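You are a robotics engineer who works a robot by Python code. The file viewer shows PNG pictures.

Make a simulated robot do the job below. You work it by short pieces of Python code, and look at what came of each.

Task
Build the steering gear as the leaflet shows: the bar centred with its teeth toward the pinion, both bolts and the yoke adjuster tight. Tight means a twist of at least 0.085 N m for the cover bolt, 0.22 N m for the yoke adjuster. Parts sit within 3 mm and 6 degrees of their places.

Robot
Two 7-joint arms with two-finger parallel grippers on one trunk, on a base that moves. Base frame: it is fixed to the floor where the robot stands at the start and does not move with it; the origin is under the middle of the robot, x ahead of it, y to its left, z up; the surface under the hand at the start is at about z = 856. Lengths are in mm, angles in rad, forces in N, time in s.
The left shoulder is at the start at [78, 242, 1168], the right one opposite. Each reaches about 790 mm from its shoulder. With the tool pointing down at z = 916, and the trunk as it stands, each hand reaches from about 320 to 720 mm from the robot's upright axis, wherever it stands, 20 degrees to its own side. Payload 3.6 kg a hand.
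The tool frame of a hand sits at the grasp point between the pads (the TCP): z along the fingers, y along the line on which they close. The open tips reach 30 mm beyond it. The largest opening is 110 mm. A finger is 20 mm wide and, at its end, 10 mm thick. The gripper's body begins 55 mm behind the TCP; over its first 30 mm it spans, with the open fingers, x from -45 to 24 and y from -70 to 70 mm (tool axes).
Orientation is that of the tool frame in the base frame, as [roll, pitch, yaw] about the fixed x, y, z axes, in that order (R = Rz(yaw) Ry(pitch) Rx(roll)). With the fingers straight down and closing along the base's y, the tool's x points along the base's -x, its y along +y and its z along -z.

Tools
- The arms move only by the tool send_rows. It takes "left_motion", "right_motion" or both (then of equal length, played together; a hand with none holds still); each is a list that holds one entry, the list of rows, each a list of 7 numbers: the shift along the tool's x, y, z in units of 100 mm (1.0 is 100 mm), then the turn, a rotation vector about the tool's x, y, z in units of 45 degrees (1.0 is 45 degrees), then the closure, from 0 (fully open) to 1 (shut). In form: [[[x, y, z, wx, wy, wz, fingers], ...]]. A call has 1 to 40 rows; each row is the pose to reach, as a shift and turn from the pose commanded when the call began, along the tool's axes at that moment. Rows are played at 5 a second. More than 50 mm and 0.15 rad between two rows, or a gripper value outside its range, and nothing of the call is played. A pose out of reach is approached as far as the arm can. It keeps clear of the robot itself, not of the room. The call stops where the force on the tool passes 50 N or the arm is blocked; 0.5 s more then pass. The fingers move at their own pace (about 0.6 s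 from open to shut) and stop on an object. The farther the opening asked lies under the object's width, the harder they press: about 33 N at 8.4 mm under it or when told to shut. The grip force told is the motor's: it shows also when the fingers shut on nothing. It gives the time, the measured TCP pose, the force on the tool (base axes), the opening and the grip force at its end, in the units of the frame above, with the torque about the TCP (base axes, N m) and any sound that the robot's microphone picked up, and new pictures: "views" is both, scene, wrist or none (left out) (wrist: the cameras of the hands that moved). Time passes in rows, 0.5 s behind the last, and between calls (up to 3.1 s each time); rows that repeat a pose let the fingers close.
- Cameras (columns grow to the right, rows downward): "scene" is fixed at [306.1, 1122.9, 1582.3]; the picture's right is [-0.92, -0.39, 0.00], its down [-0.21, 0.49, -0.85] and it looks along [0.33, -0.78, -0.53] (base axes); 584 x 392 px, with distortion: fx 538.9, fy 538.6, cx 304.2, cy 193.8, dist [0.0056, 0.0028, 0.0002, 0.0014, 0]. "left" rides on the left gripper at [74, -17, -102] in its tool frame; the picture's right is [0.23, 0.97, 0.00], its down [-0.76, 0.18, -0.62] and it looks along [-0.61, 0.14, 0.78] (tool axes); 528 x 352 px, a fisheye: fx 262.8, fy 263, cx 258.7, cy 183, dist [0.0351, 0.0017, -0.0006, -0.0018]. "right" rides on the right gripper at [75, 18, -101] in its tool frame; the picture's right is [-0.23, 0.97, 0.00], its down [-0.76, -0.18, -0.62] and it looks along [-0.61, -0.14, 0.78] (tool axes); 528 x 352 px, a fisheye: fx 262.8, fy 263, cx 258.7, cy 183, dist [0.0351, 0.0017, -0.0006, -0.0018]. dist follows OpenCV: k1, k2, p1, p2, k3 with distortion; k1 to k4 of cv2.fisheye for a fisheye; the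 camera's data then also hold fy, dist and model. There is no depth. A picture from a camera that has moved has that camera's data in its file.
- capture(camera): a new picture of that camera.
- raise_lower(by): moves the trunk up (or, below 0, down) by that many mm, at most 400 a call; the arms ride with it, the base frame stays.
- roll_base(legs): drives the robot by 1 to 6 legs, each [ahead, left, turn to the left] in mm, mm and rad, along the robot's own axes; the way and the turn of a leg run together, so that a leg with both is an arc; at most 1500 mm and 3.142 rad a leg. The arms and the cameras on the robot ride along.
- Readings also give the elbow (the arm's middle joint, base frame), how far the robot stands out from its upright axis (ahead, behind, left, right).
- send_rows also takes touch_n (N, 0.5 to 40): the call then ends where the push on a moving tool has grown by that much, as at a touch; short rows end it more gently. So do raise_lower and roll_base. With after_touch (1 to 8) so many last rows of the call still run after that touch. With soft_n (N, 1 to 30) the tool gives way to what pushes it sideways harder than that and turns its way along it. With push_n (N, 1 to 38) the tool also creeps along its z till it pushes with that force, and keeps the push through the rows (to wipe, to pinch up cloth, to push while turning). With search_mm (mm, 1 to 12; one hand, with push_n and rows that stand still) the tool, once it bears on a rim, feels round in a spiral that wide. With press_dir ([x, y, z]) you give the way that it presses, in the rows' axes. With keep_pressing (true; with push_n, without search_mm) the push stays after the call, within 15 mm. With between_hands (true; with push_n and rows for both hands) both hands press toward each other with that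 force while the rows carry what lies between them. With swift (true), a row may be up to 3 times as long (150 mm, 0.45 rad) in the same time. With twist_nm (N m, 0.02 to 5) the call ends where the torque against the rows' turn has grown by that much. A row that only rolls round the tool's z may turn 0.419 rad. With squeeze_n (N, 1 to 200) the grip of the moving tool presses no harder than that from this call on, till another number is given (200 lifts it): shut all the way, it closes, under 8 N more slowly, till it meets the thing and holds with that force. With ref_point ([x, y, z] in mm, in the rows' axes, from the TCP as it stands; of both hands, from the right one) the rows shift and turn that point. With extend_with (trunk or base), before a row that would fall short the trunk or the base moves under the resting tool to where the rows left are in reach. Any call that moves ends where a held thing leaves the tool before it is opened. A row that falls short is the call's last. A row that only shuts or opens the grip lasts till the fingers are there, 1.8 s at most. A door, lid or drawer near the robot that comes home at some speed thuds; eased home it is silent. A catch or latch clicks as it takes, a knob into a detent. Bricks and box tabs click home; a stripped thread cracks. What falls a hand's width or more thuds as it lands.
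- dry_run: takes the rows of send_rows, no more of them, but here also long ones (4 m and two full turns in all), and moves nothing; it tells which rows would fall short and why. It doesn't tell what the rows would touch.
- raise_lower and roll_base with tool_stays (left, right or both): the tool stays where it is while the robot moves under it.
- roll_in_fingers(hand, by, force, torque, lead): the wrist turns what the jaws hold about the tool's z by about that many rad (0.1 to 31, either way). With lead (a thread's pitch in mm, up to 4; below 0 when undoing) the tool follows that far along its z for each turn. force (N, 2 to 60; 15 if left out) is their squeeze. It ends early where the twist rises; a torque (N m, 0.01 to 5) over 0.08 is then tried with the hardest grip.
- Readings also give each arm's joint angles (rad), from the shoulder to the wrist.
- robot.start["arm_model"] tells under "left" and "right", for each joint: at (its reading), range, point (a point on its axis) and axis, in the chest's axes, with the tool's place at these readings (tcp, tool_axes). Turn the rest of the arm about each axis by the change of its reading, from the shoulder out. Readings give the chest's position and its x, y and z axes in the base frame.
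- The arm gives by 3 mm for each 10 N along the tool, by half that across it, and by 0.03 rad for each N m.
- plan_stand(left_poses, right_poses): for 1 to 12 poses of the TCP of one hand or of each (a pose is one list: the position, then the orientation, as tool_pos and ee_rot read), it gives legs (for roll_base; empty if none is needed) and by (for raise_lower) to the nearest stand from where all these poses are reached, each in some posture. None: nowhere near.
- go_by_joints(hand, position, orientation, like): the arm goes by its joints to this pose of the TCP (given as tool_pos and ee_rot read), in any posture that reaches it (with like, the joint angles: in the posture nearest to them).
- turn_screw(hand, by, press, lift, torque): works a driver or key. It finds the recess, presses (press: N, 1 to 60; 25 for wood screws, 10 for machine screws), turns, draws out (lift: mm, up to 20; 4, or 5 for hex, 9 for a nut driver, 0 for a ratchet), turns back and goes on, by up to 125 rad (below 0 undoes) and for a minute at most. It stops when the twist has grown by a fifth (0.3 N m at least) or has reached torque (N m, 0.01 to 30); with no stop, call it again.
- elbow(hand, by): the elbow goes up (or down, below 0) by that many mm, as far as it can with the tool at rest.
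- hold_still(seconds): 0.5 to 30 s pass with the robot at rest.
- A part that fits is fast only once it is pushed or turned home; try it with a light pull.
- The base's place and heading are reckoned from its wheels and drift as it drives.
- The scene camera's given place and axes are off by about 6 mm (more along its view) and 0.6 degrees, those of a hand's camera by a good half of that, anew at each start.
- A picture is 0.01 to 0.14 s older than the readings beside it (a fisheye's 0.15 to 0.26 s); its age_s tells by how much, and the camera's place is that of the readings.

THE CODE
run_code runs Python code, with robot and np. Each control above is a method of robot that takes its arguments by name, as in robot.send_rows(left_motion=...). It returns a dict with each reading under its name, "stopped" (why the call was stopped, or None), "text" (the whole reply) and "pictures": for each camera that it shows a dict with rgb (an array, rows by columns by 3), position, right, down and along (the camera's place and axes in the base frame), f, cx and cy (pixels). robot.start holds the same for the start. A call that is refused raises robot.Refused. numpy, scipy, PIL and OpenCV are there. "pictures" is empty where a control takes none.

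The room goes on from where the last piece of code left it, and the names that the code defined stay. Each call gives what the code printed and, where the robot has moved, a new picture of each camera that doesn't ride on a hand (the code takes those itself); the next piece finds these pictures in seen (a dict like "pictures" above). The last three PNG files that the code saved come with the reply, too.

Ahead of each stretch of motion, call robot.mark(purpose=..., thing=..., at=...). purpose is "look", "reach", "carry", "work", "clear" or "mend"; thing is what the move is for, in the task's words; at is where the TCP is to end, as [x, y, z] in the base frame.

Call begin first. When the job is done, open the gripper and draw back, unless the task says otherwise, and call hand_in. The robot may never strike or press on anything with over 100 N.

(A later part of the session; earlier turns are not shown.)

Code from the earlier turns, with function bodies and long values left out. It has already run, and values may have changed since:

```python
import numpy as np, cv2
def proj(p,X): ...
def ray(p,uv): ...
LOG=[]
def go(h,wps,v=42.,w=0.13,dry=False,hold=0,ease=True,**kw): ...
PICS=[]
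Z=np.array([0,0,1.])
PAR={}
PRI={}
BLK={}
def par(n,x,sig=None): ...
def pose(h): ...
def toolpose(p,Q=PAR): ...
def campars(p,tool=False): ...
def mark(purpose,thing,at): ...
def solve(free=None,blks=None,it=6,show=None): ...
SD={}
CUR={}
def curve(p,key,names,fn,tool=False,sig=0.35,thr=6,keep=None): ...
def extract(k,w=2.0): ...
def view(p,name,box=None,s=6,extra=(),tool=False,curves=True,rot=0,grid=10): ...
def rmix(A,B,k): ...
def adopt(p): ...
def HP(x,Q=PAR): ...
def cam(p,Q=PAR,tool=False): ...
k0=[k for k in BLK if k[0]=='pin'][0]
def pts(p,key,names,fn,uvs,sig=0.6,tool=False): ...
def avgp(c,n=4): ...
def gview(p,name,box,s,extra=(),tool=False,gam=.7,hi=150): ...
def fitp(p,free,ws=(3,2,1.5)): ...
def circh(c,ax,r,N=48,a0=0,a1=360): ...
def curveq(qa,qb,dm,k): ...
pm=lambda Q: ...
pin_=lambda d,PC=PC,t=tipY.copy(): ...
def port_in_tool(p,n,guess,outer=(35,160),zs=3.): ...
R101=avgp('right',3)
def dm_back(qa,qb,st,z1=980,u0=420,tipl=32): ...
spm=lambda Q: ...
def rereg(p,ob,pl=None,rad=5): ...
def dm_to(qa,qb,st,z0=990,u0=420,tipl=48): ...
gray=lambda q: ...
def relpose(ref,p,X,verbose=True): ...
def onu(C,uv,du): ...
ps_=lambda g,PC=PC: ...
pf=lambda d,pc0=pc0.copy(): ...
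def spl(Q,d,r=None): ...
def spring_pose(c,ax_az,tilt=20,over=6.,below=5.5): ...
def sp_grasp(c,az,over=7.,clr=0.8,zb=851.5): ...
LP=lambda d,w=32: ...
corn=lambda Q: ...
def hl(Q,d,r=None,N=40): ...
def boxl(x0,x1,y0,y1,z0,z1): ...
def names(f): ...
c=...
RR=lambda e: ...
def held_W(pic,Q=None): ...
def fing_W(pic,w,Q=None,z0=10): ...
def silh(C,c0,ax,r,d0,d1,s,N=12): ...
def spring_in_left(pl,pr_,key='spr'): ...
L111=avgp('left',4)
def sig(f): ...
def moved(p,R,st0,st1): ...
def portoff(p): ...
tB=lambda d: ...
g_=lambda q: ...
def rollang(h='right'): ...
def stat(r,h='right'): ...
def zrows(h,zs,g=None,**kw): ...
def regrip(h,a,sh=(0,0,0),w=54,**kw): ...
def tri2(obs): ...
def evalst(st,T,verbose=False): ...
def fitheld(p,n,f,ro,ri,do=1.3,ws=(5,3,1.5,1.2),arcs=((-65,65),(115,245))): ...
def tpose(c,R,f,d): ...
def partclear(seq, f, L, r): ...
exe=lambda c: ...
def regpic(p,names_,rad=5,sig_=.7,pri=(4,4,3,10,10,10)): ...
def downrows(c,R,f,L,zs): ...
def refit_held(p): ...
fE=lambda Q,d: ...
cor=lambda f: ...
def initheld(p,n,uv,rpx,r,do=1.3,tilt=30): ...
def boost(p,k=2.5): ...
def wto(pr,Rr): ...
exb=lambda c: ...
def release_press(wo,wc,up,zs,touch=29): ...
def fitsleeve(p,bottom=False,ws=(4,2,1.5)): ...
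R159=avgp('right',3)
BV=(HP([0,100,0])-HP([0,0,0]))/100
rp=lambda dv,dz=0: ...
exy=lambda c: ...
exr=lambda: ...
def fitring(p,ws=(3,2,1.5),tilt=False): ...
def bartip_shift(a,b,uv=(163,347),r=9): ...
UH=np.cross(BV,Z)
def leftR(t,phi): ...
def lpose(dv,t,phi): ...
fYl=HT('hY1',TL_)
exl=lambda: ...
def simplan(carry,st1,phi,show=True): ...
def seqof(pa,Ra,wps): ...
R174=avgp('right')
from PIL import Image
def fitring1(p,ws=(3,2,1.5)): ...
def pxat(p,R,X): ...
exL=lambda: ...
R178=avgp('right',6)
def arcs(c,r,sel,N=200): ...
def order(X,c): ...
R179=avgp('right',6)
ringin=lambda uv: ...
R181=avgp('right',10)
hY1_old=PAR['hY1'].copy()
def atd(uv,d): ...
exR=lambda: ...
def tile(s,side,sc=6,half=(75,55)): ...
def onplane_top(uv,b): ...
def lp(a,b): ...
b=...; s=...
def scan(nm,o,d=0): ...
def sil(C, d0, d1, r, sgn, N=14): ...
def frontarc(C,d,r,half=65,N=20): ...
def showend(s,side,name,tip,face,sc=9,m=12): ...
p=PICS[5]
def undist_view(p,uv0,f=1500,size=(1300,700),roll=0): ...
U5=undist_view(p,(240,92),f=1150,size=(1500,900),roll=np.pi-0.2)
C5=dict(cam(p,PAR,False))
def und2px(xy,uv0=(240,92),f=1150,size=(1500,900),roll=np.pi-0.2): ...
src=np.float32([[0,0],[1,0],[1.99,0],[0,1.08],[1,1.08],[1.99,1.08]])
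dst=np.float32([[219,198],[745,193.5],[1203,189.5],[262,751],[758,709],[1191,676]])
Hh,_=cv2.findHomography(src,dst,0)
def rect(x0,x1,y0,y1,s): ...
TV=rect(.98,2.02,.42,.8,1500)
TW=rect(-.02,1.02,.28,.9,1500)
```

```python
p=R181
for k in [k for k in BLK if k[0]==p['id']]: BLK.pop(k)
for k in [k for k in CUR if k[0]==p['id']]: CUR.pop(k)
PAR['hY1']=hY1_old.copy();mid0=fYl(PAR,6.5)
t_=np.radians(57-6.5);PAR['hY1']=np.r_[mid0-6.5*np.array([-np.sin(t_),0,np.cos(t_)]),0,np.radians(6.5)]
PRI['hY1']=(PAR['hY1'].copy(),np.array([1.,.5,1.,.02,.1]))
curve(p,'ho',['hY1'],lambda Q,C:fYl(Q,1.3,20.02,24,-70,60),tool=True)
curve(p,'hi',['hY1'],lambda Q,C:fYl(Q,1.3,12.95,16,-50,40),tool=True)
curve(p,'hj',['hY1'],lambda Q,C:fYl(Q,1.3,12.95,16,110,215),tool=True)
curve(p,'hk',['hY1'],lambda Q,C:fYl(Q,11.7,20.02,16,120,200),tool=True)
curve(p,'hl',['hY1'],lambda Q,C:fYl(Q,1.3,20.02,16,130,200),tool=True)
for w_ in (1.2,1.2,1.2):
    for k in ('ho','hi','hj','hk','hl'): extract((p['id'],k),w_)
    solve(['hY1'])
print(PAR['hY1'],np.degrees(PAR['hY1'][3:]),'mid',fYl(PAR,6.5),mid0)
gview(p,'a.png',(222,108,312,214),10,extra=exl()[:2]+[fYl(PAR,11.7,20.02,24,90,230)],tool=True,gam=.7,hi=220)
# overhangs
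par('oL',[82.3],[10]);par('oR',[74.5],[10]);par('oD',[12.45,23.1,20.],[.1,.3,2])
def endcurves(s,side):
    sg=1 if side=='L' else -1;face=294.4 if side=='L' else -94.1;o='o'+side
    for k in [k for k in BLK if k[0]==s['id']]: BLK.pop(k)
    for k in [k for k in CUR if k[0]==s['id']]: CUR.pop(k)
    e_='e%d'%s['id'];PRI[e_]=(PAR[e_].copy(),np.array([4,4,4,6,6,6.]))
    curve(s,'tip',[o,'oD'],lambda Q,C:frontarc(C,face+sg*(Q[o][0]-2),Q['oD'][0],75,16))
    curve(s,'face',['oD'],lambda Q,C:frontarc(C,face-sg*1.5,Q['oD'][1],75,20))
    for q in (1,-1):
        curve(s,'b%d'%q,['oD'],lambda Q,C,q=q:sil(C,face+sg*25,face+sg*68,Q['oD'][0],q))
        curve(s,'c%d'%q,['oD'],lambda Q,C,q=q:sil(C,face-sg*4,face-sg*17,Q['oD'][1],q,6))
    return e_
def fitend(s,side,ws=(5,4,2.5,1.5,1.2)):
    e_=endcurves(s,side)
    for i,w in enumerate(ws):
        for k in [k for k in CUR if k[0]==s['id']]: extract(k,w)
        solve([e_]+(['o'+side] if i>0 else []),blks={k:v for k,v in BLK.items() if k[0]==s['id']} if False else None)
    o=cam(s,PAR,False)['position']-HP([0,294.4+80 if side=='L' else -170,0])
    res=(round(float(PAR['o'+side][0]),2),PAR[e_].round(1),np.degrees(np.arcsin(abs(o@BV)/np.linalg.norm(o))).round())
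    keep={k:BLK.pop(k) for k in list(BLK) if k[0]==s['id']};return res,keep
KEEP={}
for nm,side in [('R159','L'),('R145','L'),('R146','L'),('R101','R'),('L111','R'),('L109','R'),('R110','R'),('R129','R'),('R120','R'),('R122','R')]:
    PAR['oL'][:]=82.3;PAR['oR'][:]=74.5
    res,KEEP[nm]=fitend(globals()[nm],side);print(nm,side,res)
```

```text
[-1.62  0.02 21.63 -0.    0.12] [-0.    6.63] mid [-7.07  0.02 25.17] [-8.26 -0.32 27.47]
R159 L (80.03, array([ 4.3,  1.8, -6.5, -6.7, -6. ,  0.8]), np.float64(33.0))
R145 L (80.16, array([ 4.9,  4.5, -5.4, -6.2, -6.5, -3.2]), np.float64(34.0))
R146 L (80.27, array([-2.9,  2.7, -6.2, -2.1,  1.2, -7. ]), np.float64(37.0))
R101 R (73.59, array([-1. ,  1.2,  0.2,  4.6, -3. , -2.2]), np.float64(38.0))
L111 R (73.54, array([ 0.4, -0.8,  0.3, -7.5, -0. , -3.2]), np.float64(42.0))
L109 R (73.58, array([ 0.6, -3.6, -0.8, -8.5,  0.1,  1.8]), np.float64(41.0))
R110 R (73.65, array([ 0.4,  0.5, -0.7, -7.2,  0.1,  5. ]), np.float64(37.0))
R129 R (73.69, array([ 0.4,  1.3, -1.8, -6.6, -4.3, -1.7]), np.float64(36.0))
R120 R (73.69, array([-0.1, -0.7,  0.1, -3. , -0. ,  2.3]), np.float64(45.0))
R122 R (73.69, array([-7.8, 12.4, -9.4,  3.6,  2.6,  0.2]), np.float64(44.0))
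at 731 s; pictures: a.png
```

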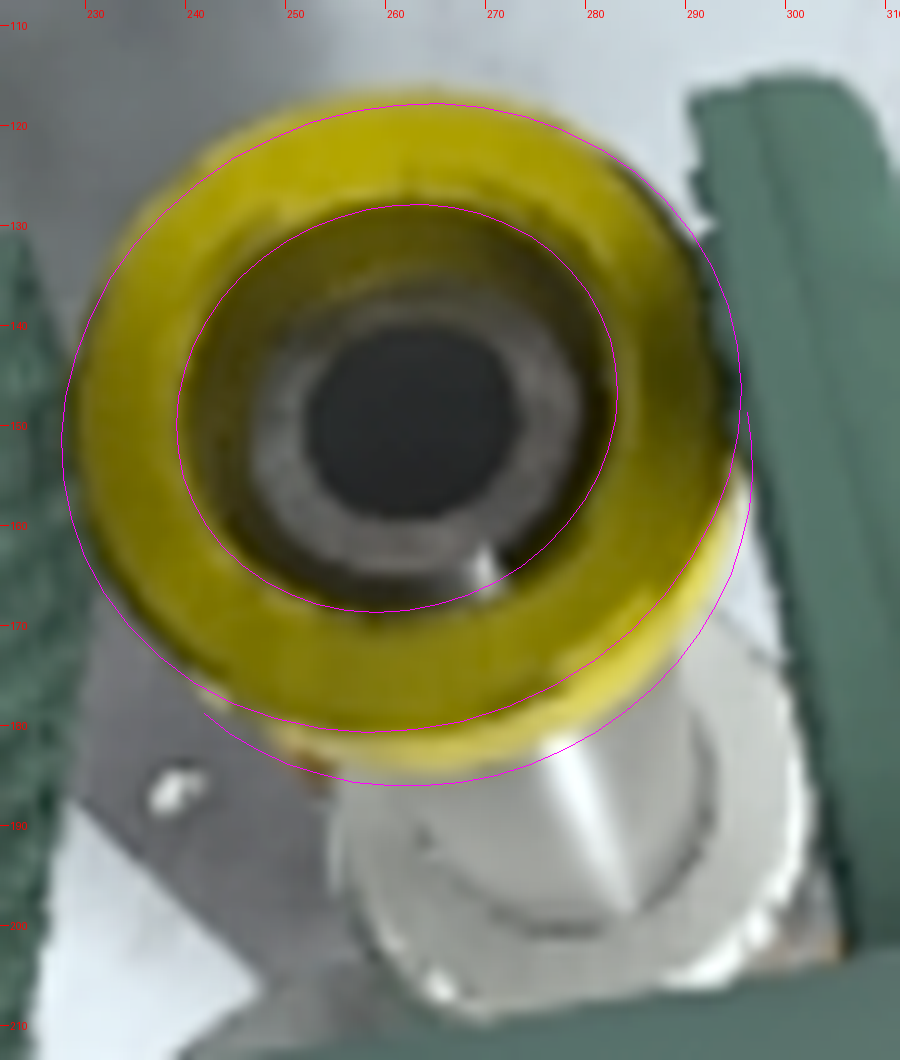

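```python
print(len(BLK),list(BLK)[-12:]);k0=list(KEEP['R159'])[:3];print(k0,[type(KEEP['R159'][k]) for k in k0]);b=KEEP['R159'][k0[0]];print(b.keys() if isinstance(b,dict) else [type(x) if not isinstance(x,(list,tuple)) else x for x in b])
print({k:(v if not isinstance(v,(np.ndarray,dict)) else type(v)) for k,v in CUR[k0[0]].items()})
import dis,io
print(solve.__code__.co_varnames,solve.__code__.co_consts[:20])
print(campars(R159),PRI['e%d'%R159['id']],SD.get('oL'),SD.get('oR'))
s=R159;c=proj(cam(s,PAR,False),HP([0,330,0])[None])[0]
view(s,'a.png',(int(c[0])-60,0,int(c[0])+70,115),9,curves=True)
s=R101;c=proj(cam(s,PAR,False),HP([0,-125,0])[None])[0]
view(s,'b.png',(int(c[0])-70,45,int(c[0])+65,130),9,curves=True)
```

```text
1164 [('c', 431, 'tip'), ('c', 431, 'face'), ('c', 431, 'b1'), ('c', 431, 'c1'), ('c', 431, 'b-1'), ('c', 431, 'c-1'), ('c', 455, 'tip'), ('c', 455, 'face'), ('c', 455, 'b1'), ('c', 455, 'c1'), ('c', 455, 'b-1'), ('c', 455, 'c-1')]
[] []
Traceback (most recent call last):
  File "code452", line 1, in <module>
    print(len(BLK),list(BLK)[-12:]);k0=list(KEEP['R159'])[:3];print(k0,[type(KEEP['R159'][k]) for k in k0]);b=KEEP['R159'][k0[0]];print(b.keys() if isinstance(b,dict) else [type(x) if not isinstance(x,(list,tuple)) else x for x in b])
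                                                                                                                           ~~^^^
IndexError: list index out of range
at 731 s; pictures: none, as the robot has not moved
```

```python
print([k for k in BLK if k[1] in (R178['id'],R179['id'],R181['id'],R174['id'],R159['id'])])
def clr(s):
    o={k:BLK.pop(k) for k in list(BLK) if len(k)>1 and k[1]==s['id']}
    return o
for nm in ['R159','R145','R146','R101','L111','L109','R110','R129','R120','R122']: clr(globals()[nm])
def fitend(s,side,ws=(5,4,2.5,1.5,1.2)):
    clr(s);e_=endcurves(s,side)
    for i,w in enumerate(ws):
        for k in [k for k in CUR if k[0]==s['id']]: extract(k,w)
        solve([e_]+(['o'+side] if i>0 else []))
    o=cam(s,PAR,False)['position']-HP([0,294.4+80 if side=='L' else -170,0])
    res=(round(float(PAR['o'+side][0]),2),np.round(SD.get('o'+side),2),PAR[e_].round(1),np.degrees(np.arcsin(abs(o@BV)/np.linalg.norm(o))).round())
    return res
tl=[]
for nm,side in [('R159','L'),('R145','L'),('R146','L'),('R101','R'),('L111','R'),('L109','R'),('R110','R'),('R129','R')]:
    PAR['oL'][:]=82.3;PAR['oR'][:]=74.5;s=globals()[nm]
    res=fitend(s,side);print(nm,side,res)
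    c=proj(cam(s,PAR,False),HP([0,325 if side=='L' else -122,0])[None])[0];x0=int(c[0])-62;y0=int(max(c[1]-48,0))
    if nm in('R159','R145','R101','L111'):
        view(s,'tmp.png',(x0,y0,x0+124,y0+96),6,curves=True);tl.append(np.array(Image.open('tmp.png').convert('RGB')))
    KEEP[nm]=clr(s)
Image.fromarray(np.vstack([np.hstack(tl[:2]),np.hstack(tl[2:])])).save('a.png')
```

```text
[('pt', 669, 'rel'), ('c', 773, 'ho'), ('c', 773, 'hi'), ('c', 773, 'hb'), ('pt', 797, 'ini'), ('c', 797, 'a1'), ('c', 797, 'a2'), ('c', 797, 'a3'), ('pt', 803, 'ini'), ('c', 803, 'a1'), ('c', 803, 'a2'), ('c', 803, 'a3'), ('c', 817, 'ho'), ('c', 817, 'hi'), ('c', 817, 'hj'), ('c', 817, 'hk'), ('c', 817, 'hl'), ('pt', 817, 'ini'), ('c', 817, 'a1'), ('c', 817, 'a2'), ('c', 669, 'tip'), ('c', 669, 'face'), ('c', 669, 'b1'), ('c', 669, 'c1'), ('c', 669, 'b-1'), ('c', 669, 'c-1')]
R159 L (89.36, array([1.62]), array([-15.7,   2.6, -11.4,  -7.6,  -1.3,   5.5]), np.float64(33.0))
R145 L (84.71, array([1.6]), array([-7. ,  3.2, -7. , -6.7, -4.1, -0.3]), np.float64(34.0))
R146 L (83.97, array([1.62]), array([-3.2,  3.2, -6.7, -1.9,  1.3, -9.4]), np.float64(36.0))
R101 R (74.23, array([0.53]), array([-1.3,  0.6,  0.1, -0.9, -3. , -0.1]), np.float64(38.0))
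L111 R (73.56, array([0.62]), array([  1.3,  -1. ,  -0.4, -11.3,   0.1,  -6.6]), np.float64(42.0))
L109 R (74.07, array([0.57]), array([  0.6,  -3.4,  -0.9, -10.6,   0.2,  -0.9]), np.float64(41.0))
R110 R (74.42, array([0.55]), array([-0. ,  0.8, -0.6, -8.8,  0.1,  2.4]), np.float64(37.0))
R129 R (74.41, array([0.56]), array([ -0.2,   1.4,  -2.1, -12.4,  -4.2,  -2.6]), np.float64(36.0))
at 731 s; pictures: tmp.png, a.png
```

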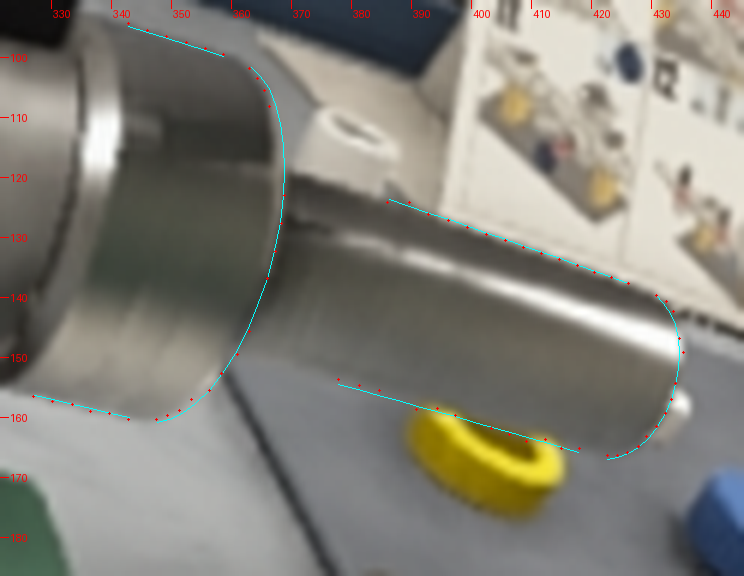

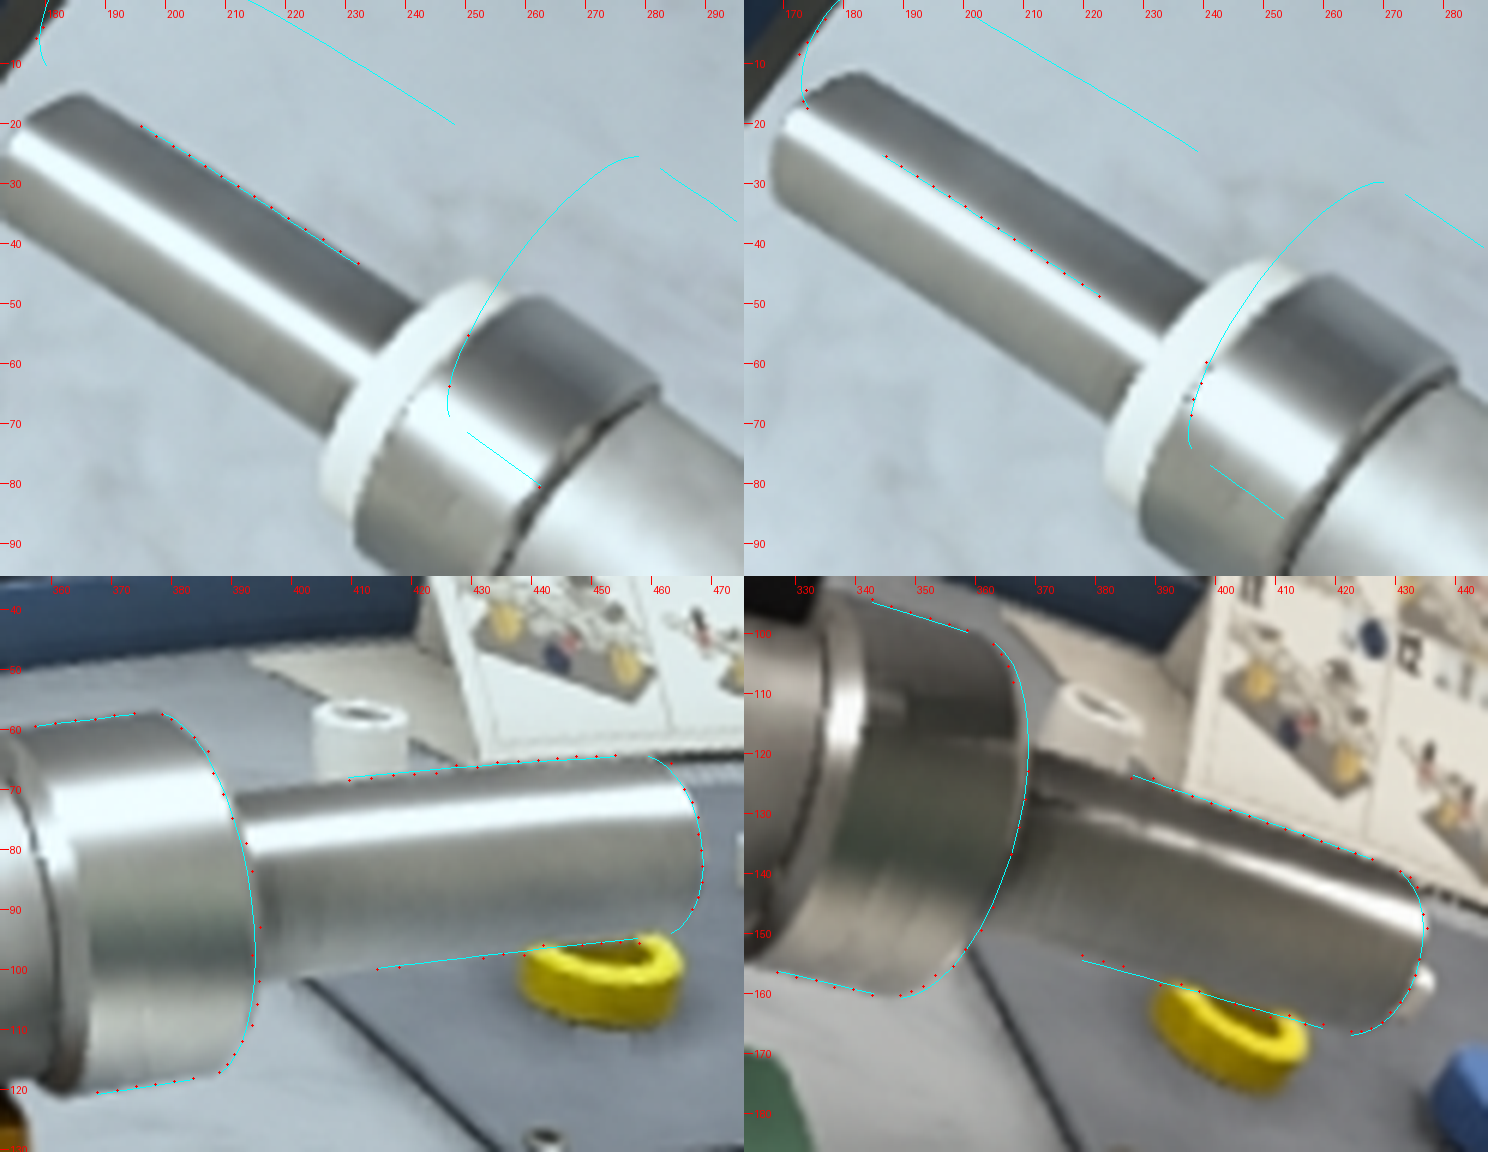

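```python
tl=[]
for nm,(ut,uc) in {'R159':((179.5,25.5),(246.8,69.8)),'R145':((176.3,22.3),(244.8,67.3))}.items():
    s=globals()[nm];e_='e%d'%s['id'];clr(s);PAR[e_][:]=0;PRI[e_]=(np.zeros(6),np.array([5,5,5,6,6,6.]));PAR['oL'][:]=82.3
    pts(s,'ini',[],lambda Q:[HP([0,294.4+80.3,0]),HP([0,292.9,0])],[ut,uc],.5);solve([e_]);print(PAR[e_]);clr(s)
    print(nm,fitend(s,'L',ws=(2,2,1.5,1.2,1.2)))
    view(s,'tmp.png',(160,5,290,110),6,curves=True);tl.append(np.array(Image.open('tmp.png').convert('RGB')));KEEP[nm]=clr(s)
Image.fromarray(np.hstack(tl)).save('a.png')
```

```text
[ 6.91  0.07 -4.28 -1.26 -0.68 -2.58]
R159 (83.31, array([0.58]), array([ 6.2,  0.7, -1.9,  2.9, -0.6, -7.3]), np.float64(33.0))
[ 7.56  1.77 -2.67 -0.77 -0.79 -1.87]
R145 (83.37, array([0.57]), array([ 6.6,  3.2, -1.4,  3.6, -0.6, -9. ]), np.float64(34.0))
at 731 s; pictures: tmp.png, a.png
```

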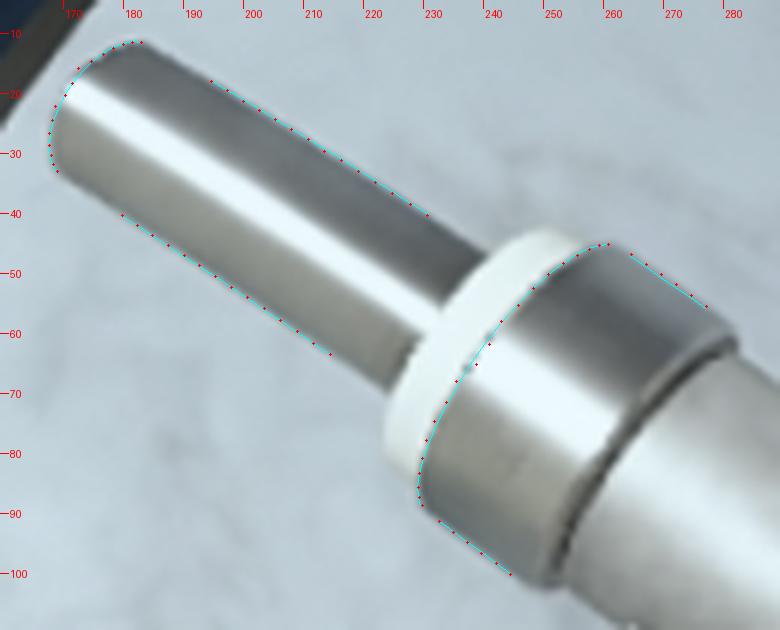

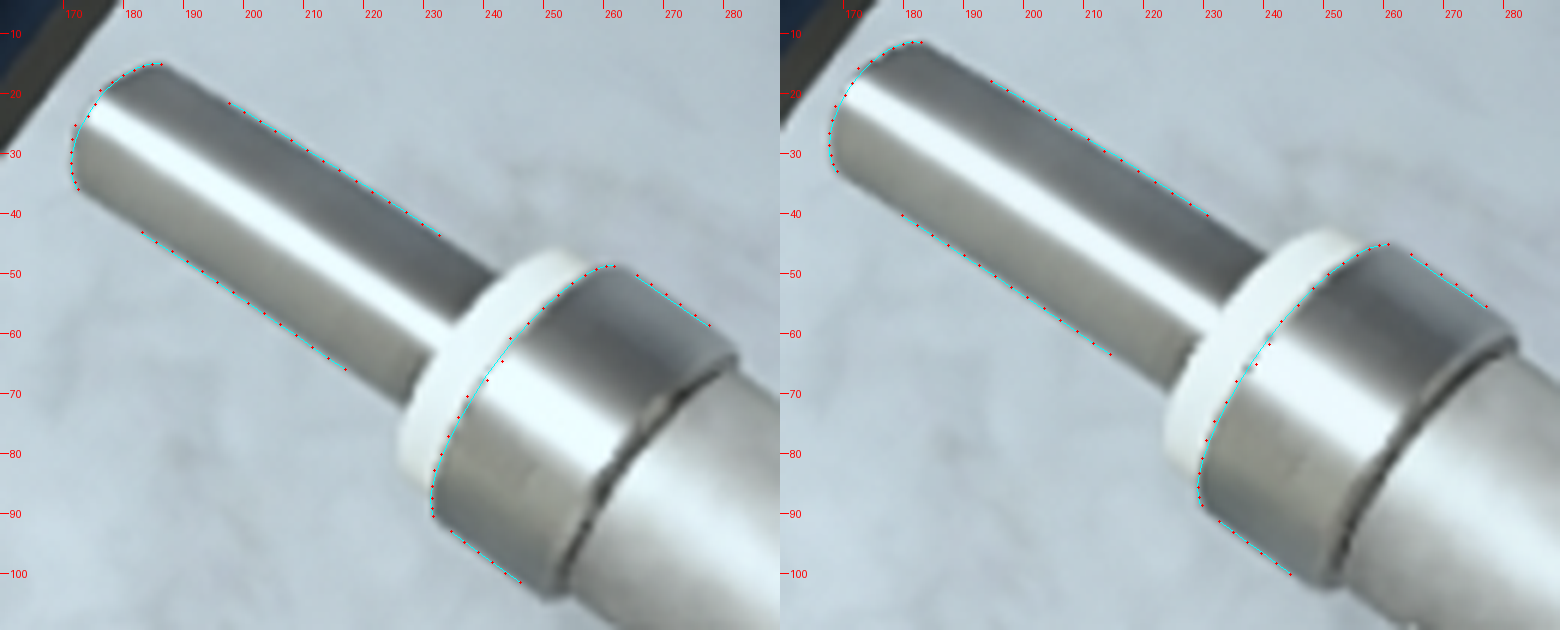

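```python
TIPL=294.4+83.3
for s in (R174,R178,R179,R181): clr(s)
p=R181;e_='e%d'%p['id']
for k in [k for k in CUR if k[0]==p['id']]: CUR.pop(k)
t_=np.radians(57-7);PAR['hY1']=np.r_[mid0-6.5*np.array([-np.sin(t_),0,np.cos(t_)]),0,np.radians(7)]
PRI['hY1']=(PAR['hY1'].copy(),np.array([1.,.5,1.,.02,.1]))
curve(p,'ho',['hY1'],lambda Q,C:fYl(Q,1.3,20.02,24,-70,60),tool=True)
curve(p,'hi',['hY1'],lambda Q,C:fYl(Q,1.3,12.95,16,-50,40),tool=True)
curve(p,'hj',['hY1'],lambda Q,C:fYl(Q,1.3,12.95,16,110,215),tool=True)
curve(p,'hk',['hY1'],lambda Q,C:fYl(Q,11.7,20.02,16,120,200),tool=True)
curve(p,'hl',['hY1'],lambda Q,C:fYl(Q,1.3,20.02,16,130,200),tool=True)
for w_ in (1.2,1.2,1.2):
    for k in ('ho','hi','hj','hk','hl'): extract((p['id'],k),w_)
    solve(['hY1'])
print(PAR['hY1'],np.degrees(PAR['hY1'][3:]),'mid',fYl(PAR,6.5),mid0)
gview(p,'a.png',(222,108,312,214),10,extra=exl()[:2]+[fYl(PAR,11.7,20.02,24,90,230)],tool=True,gam=.7,hi=220)
clr(p)
for k in [k for k in CUR if k[0]==p['id']]: CUR.pop(k)
PAR[e_][:]=0;PRI[e_]=(np.zeros(6),np.array([2,2,2,5,5,5.]))
pts(p,'ini',[],lambda Q:[HP([0,TIPL,0]),HP([0,302.4,0])],[[262.6,150],[278,186.3]],.3);solve([e_]);clr(p)
C1=circh(HP([0,TIPL,0]),BV,6.85,30);C2=order(arcs(HP([0,TIPL,0]),10.1,lambda uv:uv[:,1]>146)[::4],HP([0,TIPL,0]))
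C3=order(arcs(HP([0,302.4,0]),21,lambda uv:(uv[:,0]>292)&(uv[:,1]<200)&(uv[:,1]>174))[::2],HP([0,302.4,0]))
C4=order(arcs(HP([0,302.4,0]),13.4,lambda uv:(uv[:,1]>186))[::4],HP([0,302.4,0]))
tp,tR=toolpose(p,PAR);print(PAR[e_],tp,pose('right')[0]);c_=tp+tR@fYl(PAR,6.5);print('ring mid in housing axes',(c_-HP([0,0,0]))@np.c_[UH,BV,Z],np.degrees((tR@(fYl(PAR,1)-fYl(PAR,0)))@np.c_[UH,Z]))
gview(p,'b.png',(222,108,312,214),10,extra=[C1,C2,C3,C4],gam=.6,hi=220)
```

```text
[-2.45  0.43 22.18 -0.    0.12] [-0.    7.07] mid [-7.9   0.43 25.72] [-8.26 -0.32 27.47]
[-0.42 -1.05  0.08  1.85  0.06  2.21] [437.09 922.17 961.71] [437.51 923.22 961.63]
ring mid in housing axes [ -0.37 378.18   1.52] [ 0.13 -0.11]
at 731 s; pictures: a.png, b.png
```

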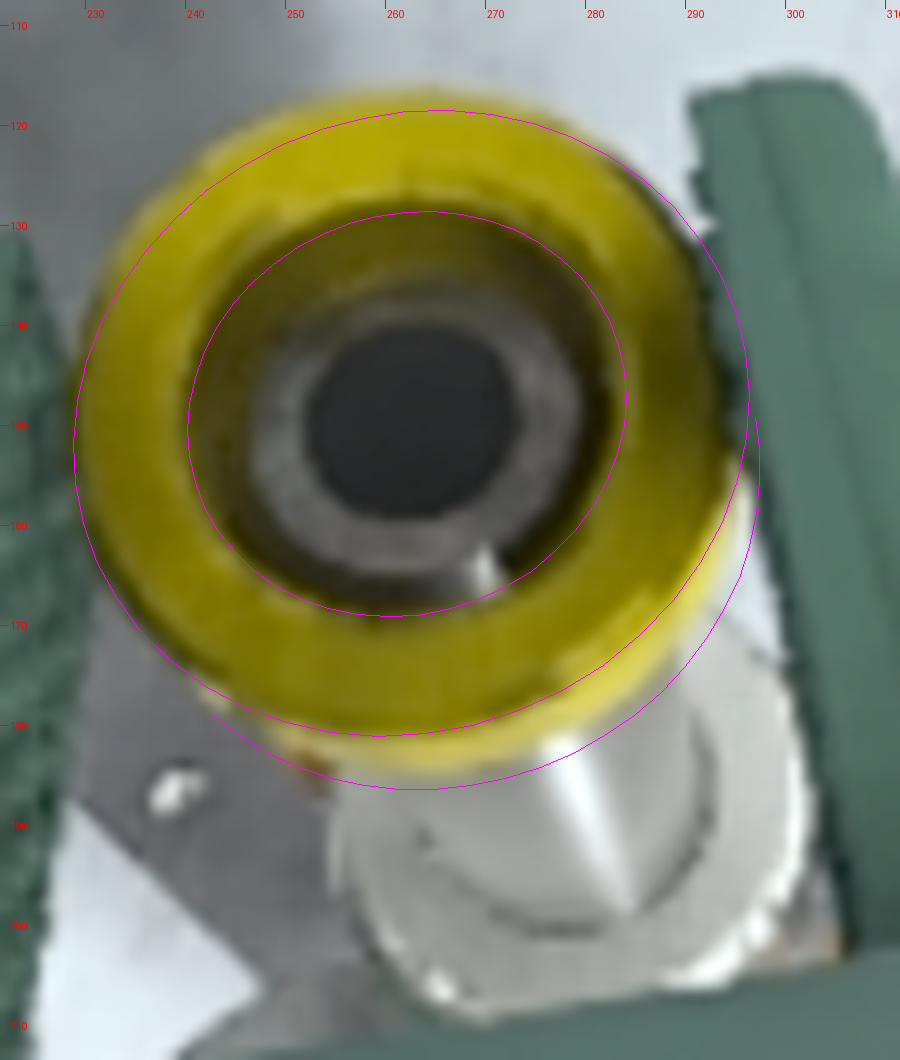

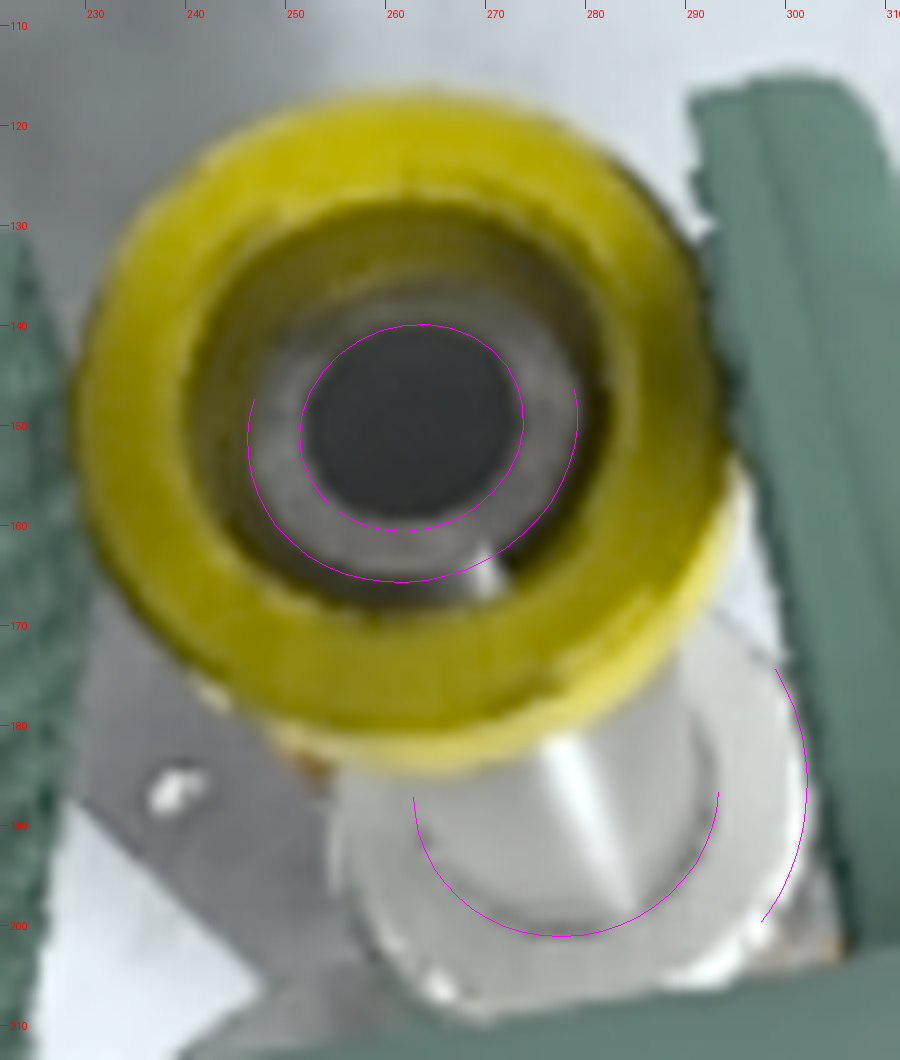

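```python
p=R181;clr(p)
for k in [k for k in CUR if k[0]==p['id']]: CUR.pop(k)
t_=np.radians(57-7);PAR['hY1']=np.r_[mid0-6.5*np.array([-np.sin(t_),0,np.cos(t_)]),0,120.]
PRI['hY1']=(PAR['hY1'].copy(),np.array([1.,.5,1.,15,100]))
curve(p,'ho',['hY1'],lambda Q,C:fYl(Q,1.3,20.02,24,-70,60),tool=True)
curve(p,'hi',['hY1'],lambda Q,C:fYl(Q,1.3,12.95,16,-50,40),tool=True)
curve(p,'hj',['hY1'],lambda Q,C:fYl(Q,1.3,12.95,16,110,215),tool=True)
curve(p,'hk',['hY1'],lambda Q,C:fYl(Q,11.7,20.02,16,120,200),tool=True)
curve(p,'hl',['hY1'],lambda Q,C:fYl(Q,1.3,20.02,16,130,200),tool=True)
for w_ in (1.2,1.2,1.2):
    for k in ('ho','hi','hj','hk','hl'): extract((p['id'],k),w_)
    solve(['hY1'])
print(PAR['hY1'],np.degrees(PAR['hY1'][3:]/1000),'mid',fYl(PAR,6.5),mid0)
gview(p,'a.png',(222,108,312,214),10,extra=exl()[:2]+[fYl(PAR,11.7,20.02,24,90,230)],tool=True,gam=.7,hi=220)
clr(p)
for k in [k for k in CUR if k[0]==p['id']]: CUR.pop(k)
C1=circh(HP([0,TIPL,0]),BV,6.7,30)
curve(p,'a1',[],lambda Q,C:C1);curve(p,'a3',[],lambda Q,C:C3);fitp(p,[e_],ws=(1.2,1,1))
tp,tR=toolpose(p,PAR);print(PAR[e_],tp,pose('right')[0]);c_=tp+tR@fYl(PAR,6.5);print('ring mid in housing axes',(c_-HP([0,0,0]))@np.c_[UH,BV,Z],np.degrees((tR@(fYl(PAR,1)-fYl(PAR,0)))@np.c_[UH,Z]))
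gview(p,'b.png',(222,108,312,214),10,extra=[C1,C2,C3,C4],gam=.6,hi=220)
```

```text
[ -2.92  -0.16  23.31  12.15 129.67] [0.7  7.43] mid [-7.86 -0.24 27.53] [-8.26 -0.32 27.47]
{'e817': array([-0.46, -1.7 ,  0.03,  4.14,  0.1 , -1.61])}
[-0.46 -1.7   0.03  4.14  0.1  -1.61] [437.05 921.52 961.66] [437.51 923.22 961.63]
ring mid in housing axes [ -0.31 376.59  -0.25] [ 3.01 -7.  ]
at 731 s; pictures: a.png, b.png
```

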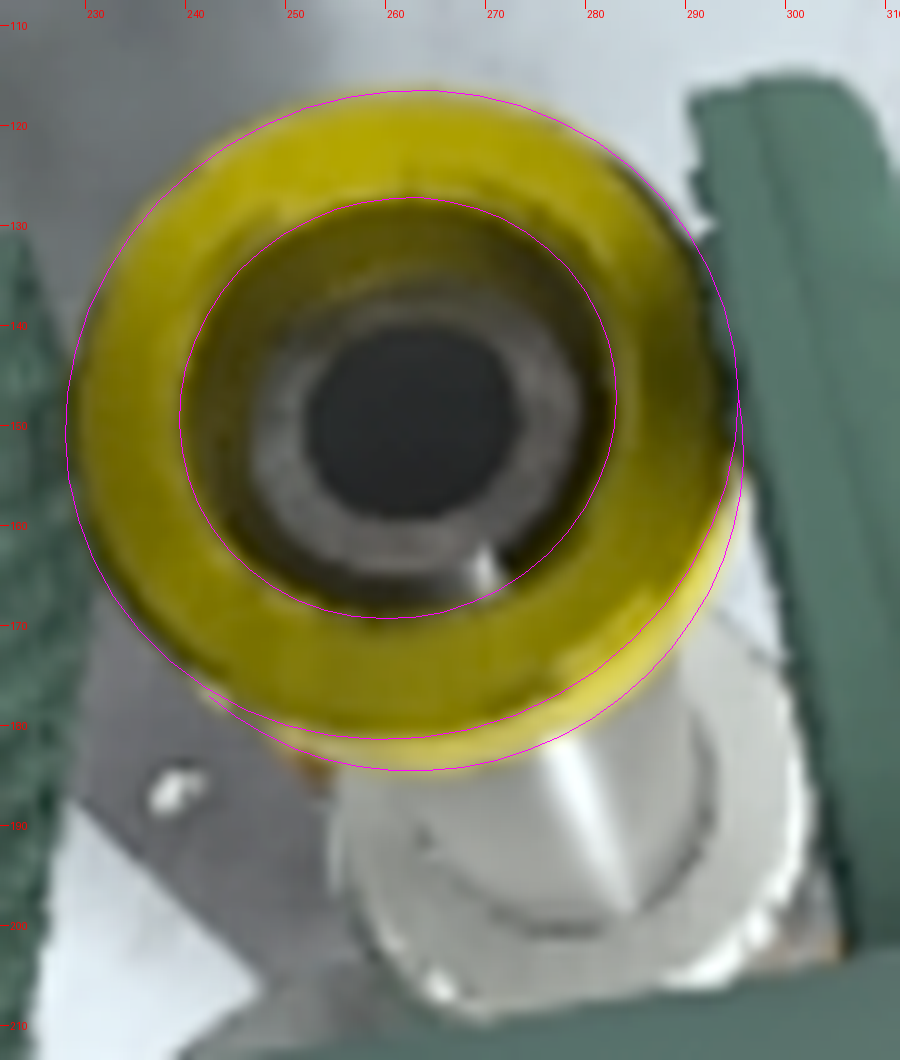

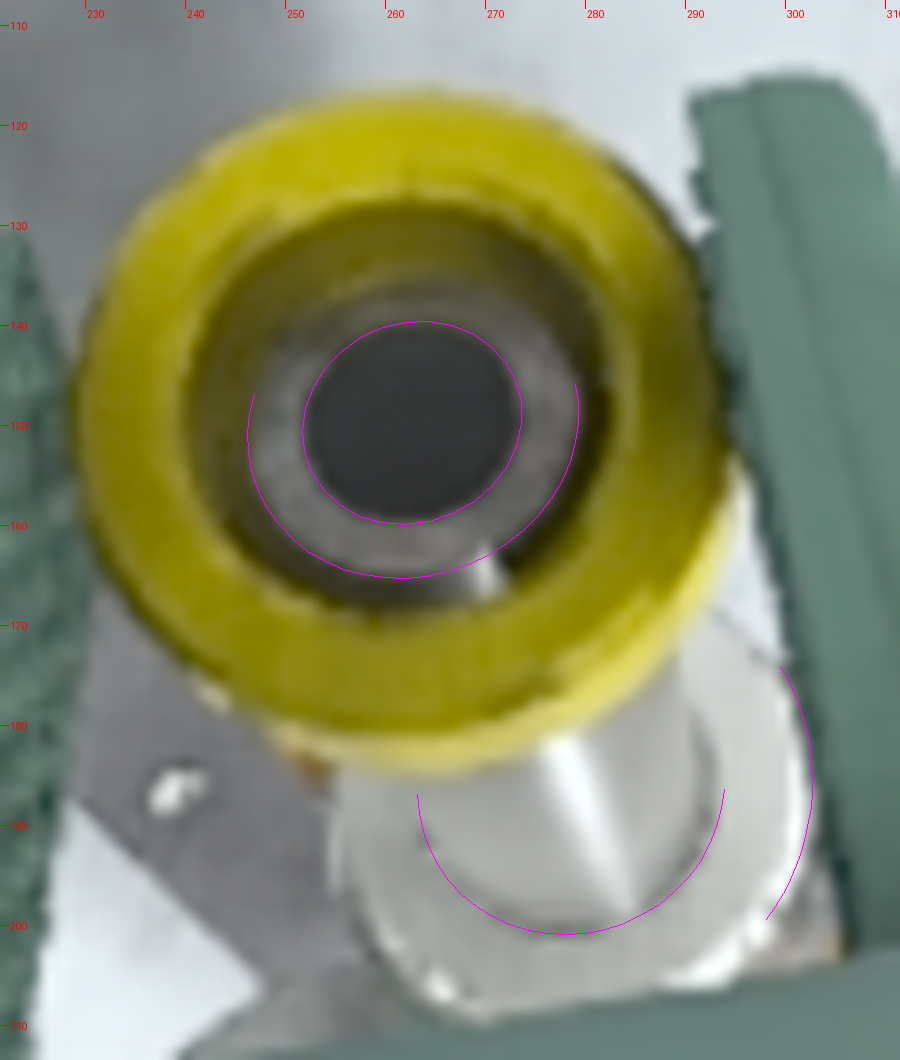

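```python
adopt(R181)
Rl2=leftR(50.5,30);midt=fYl(PAR,6.5)
def ringpose(dvlead,R=None,off=(0,0)):
    R=Rl2 if R is None else R
    return HP([off[0],dvlead+6.5,off[1]])-R@midt
p1,R1_=pose('right');print(((p1+R1_@midt)-HP([0,0,0]))@np.c_[UH,BV,Z])
wps=[(ringpose(368.5,rmix(R1_,Rl2,.7)),rmix(R1_,Rl2,.7),1),(ringpose(365),Rl2,1),(ringpose(345),Rl2,1)]
mark('carry','left yellow ring',ringpose(302.4))
r=go('right',wps,v=4,w=.04,touch_n=7,ease=False)
R182=avgp('right',4)
view(R182,'a.png',(205,70,335,215),7,extra=[circh(HP([0,TIPL,0]),BV,6.7),circh(HP([0,302.4,0]),BV,21)],curves=False)
view(R182,'b.png',(205,70,335,215),7,extra=exl()[:2],tool=True,curves=False)
p1,R1_=pose('right');print(((p1+R1_@midt)-HP([0,0,0]))@np.c_[UH,BV,Z])
```

```text
[ -0.31 376.59  -0.25]
  [right] read [436.23 911.33 958.63] est [438.74 911.37 959.6 ] miss [-2.33 12.91 -0.99] [-0.16 -0.06  0.53] F [ 1.15 -0.21 -2.1 ]
t 732.8 stopped: stopped in row 7 (right hand): the force on the tool changed by as much as was asked; the commanded pose now lies on the row's line, as far along as the tool got
  right F [ 1.15 -0.21 -2.1 ] T [ 0.02 -0.    0.03] w 38.1 gf 32.7 q [ 1.94  0.15 -2.09  1.72  2.48 -2.43 -1.68]
[ -0.   364.37   0.  ]
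at 733 s; pictures: scene, a.png, b.png
```

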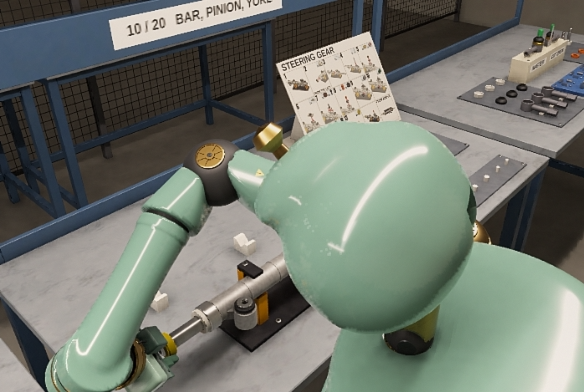

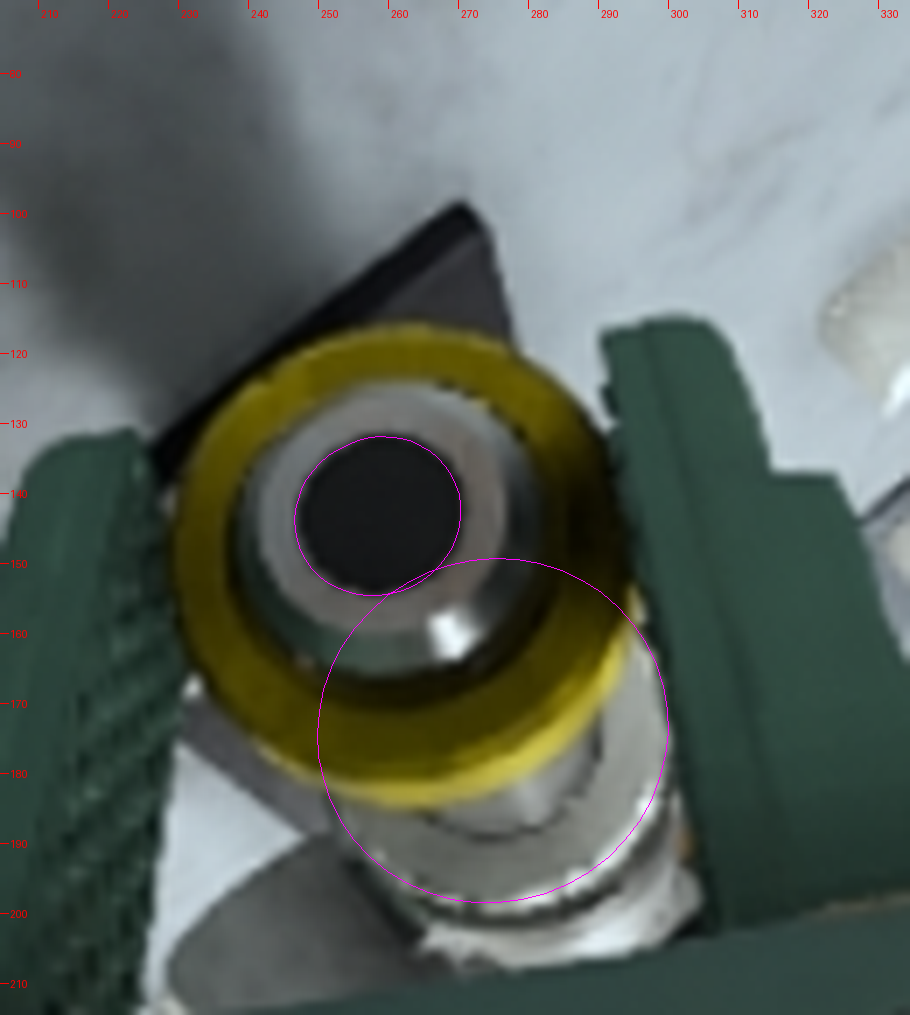

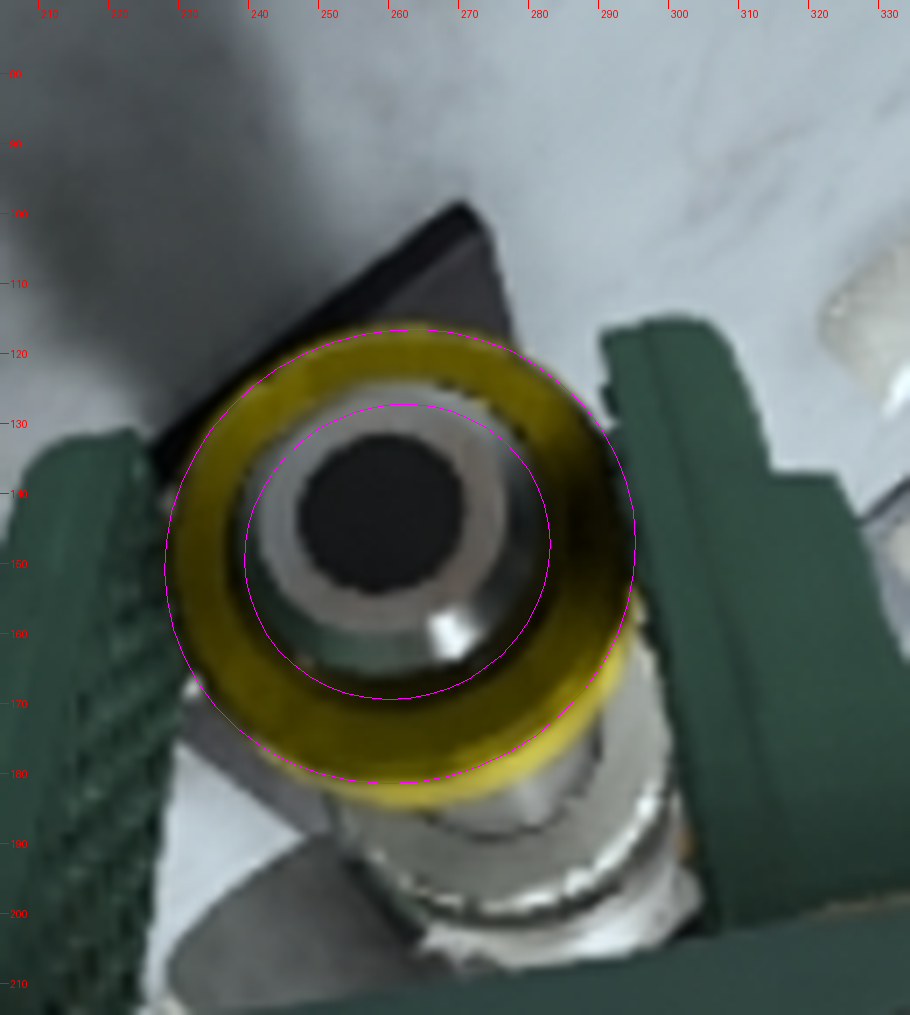

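```python
off=(0.3,-0.5)
r=go('right',[(ringpose(350,off=off),Rl2,1),(ringpose(312,off=off),Rl2,1)],v=5,touch_n=9,ease=False)
R183=avgp('right',4)
view(R183,'a.png',(195,60,335,215),6,extra=[circh(HP([0,TIPL,0]),BV,6.7),circh(HP([0,302.4,0]),BV,21)],curves=False)
p1,R1_=pose('right');print(((p1+R1_@midt)-HP([0,0,0]))@np.c_[UH,BV,Z]-[0,6.5,0]);print(LOG[-1]['text'] if isinstance(LOG[-1],dict) and 'text' in LOG[-1] else '')
```

```text
[right] read [437.22 866.14 959.26] est [439.4  865.56 959.12] miss [-2.41  0.71  0.16] [-0.24  0.34  0.48] F [ 0.25  0.2  -1.1 ]
t 735.2 stopped: None
  right F [ 0.25  0.2  -1.1 ] T [0.05 0.02 0.03] w 38.1 gf 31.8 q [ 1.96  0.28 -2.11  1.88  2.43 -2.41 -1.66]
[  0.08 312.07  -0.47]
time_s: 735.2
left_tool_pos: [733.4, 1122.6, 971.7]
left_ee_rot: [-0.66, -1.57, -2.592]
left_force: [0.6, -0.2, 0.5]
left_torque: [0.0, 0.02, 0.01]
left_width: 31.4
left_finger_force: 0.0
left_joint angles: [0.586, 1.281, -1.117, 2.286, 1.955, 1.063, 1.655]
left_elbow: [373.6, 1353.1, 1068.4]
right_tool_pos: [713.0, 642.4, 957.8]
right_ee_rot: [2.503, 0.591, 0.815]
right_force: [0.3, 0.1, -1.1]
right_torque: [0.05, 0.0, 0.03]
right_width: 38.1
right_finger_force: 31.8
right_joint angles: [1.962, 0.281, -2.114, 1.88, 2.426, -2.409, -1.665]
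right_elbow: [660.6, 528.4, 1225.4]
right joints allow a turn about the tool's z of: [5.061, -1.571]
trunk travel left (down, up): [-286.0, 477.0]
robot x, y, heading: [265.8, 816.8, 0.049]
stands out: [517.0, 310.0, 603.0, 371.0]
chest position: [322.3, 819.5, 1172.8]
chest axes: [[0.986, 0.0451, -0.1605], [-0.0456, 0.999, 0.0], [0.1604, 0.0073, 0.987]]
at 735 s; pictures: scene, a.png
```

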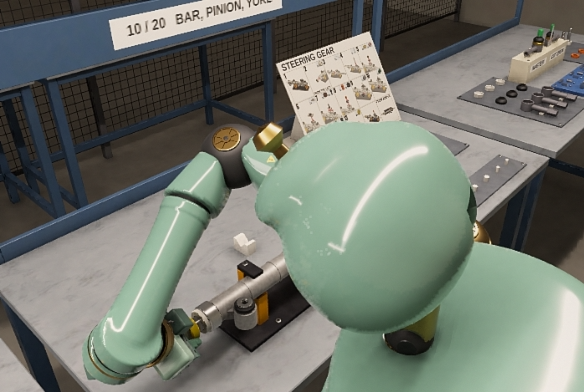

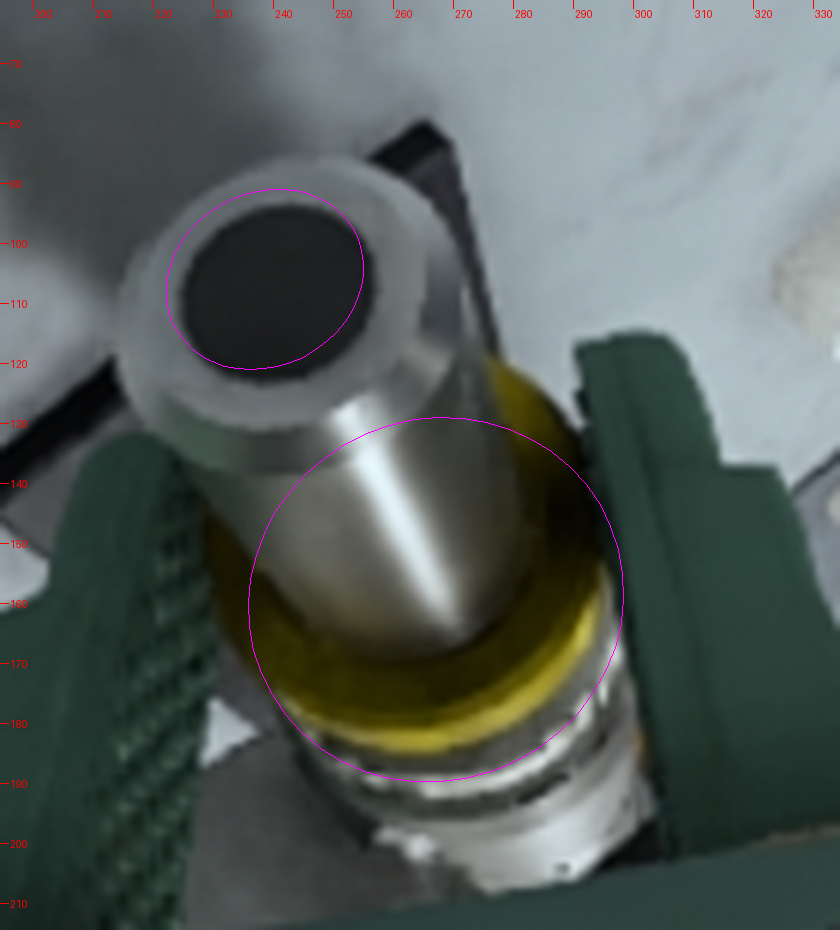

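```python
r=go('right',[(ringpose(296,off=off),Rl2,1)],v=2,touch_n=9,ease=False)
R184=avgp('right',6);S60=avgp('scene',6)
view(R184,'a.png',(195,50,335,215),6,extra=[circh(HP([0,TIPL,0]),BV,6.7),circh(HP([0,302.4,0]),BV,21)],curves=False)
view(S60,'b.png',(160,295,240,365),12,extra=exL()[:2],curves=False)
p1,R1_=pose('right');print(((p1+R1_@midt)-HP([0,0,0]))@np.c_[UH,BV,Z]-[0,6.5,0]);print([l for l in LOG[-1]['text'].split('\n') if 'sound' in l or 'stop' in l])
```

```text
[right] read [437.84 853.   959.04] est [439.76 853.05 959.1 ] miss [-1.92  3.55 -0.07] [-0.22  0.38  0.56] F [ 0.79  1.58 -1.9 ]
t 737.7 stopped: stopped in row 9 (right hand): the force on the tool changed by as much as was asked; the commanded pose now lies on the row's line, as far along as the tool got
  right F [ 0.79  1.58 -1.9 ] T [0.04 0.01 0.06] w 38.1 gf 32.4 q [ 1.97  0.31 -2.12  1.92  2.41 -2.4  -1.66]
[  0.25 299.55  -0.49]
["stopped in row 9 (right hand): the force on the tool changed by as much as was asked; the commanded pose now lies on the row's line, as far along as the tool got"]
at 738 s; pictures: scene, a.png, b.png
```

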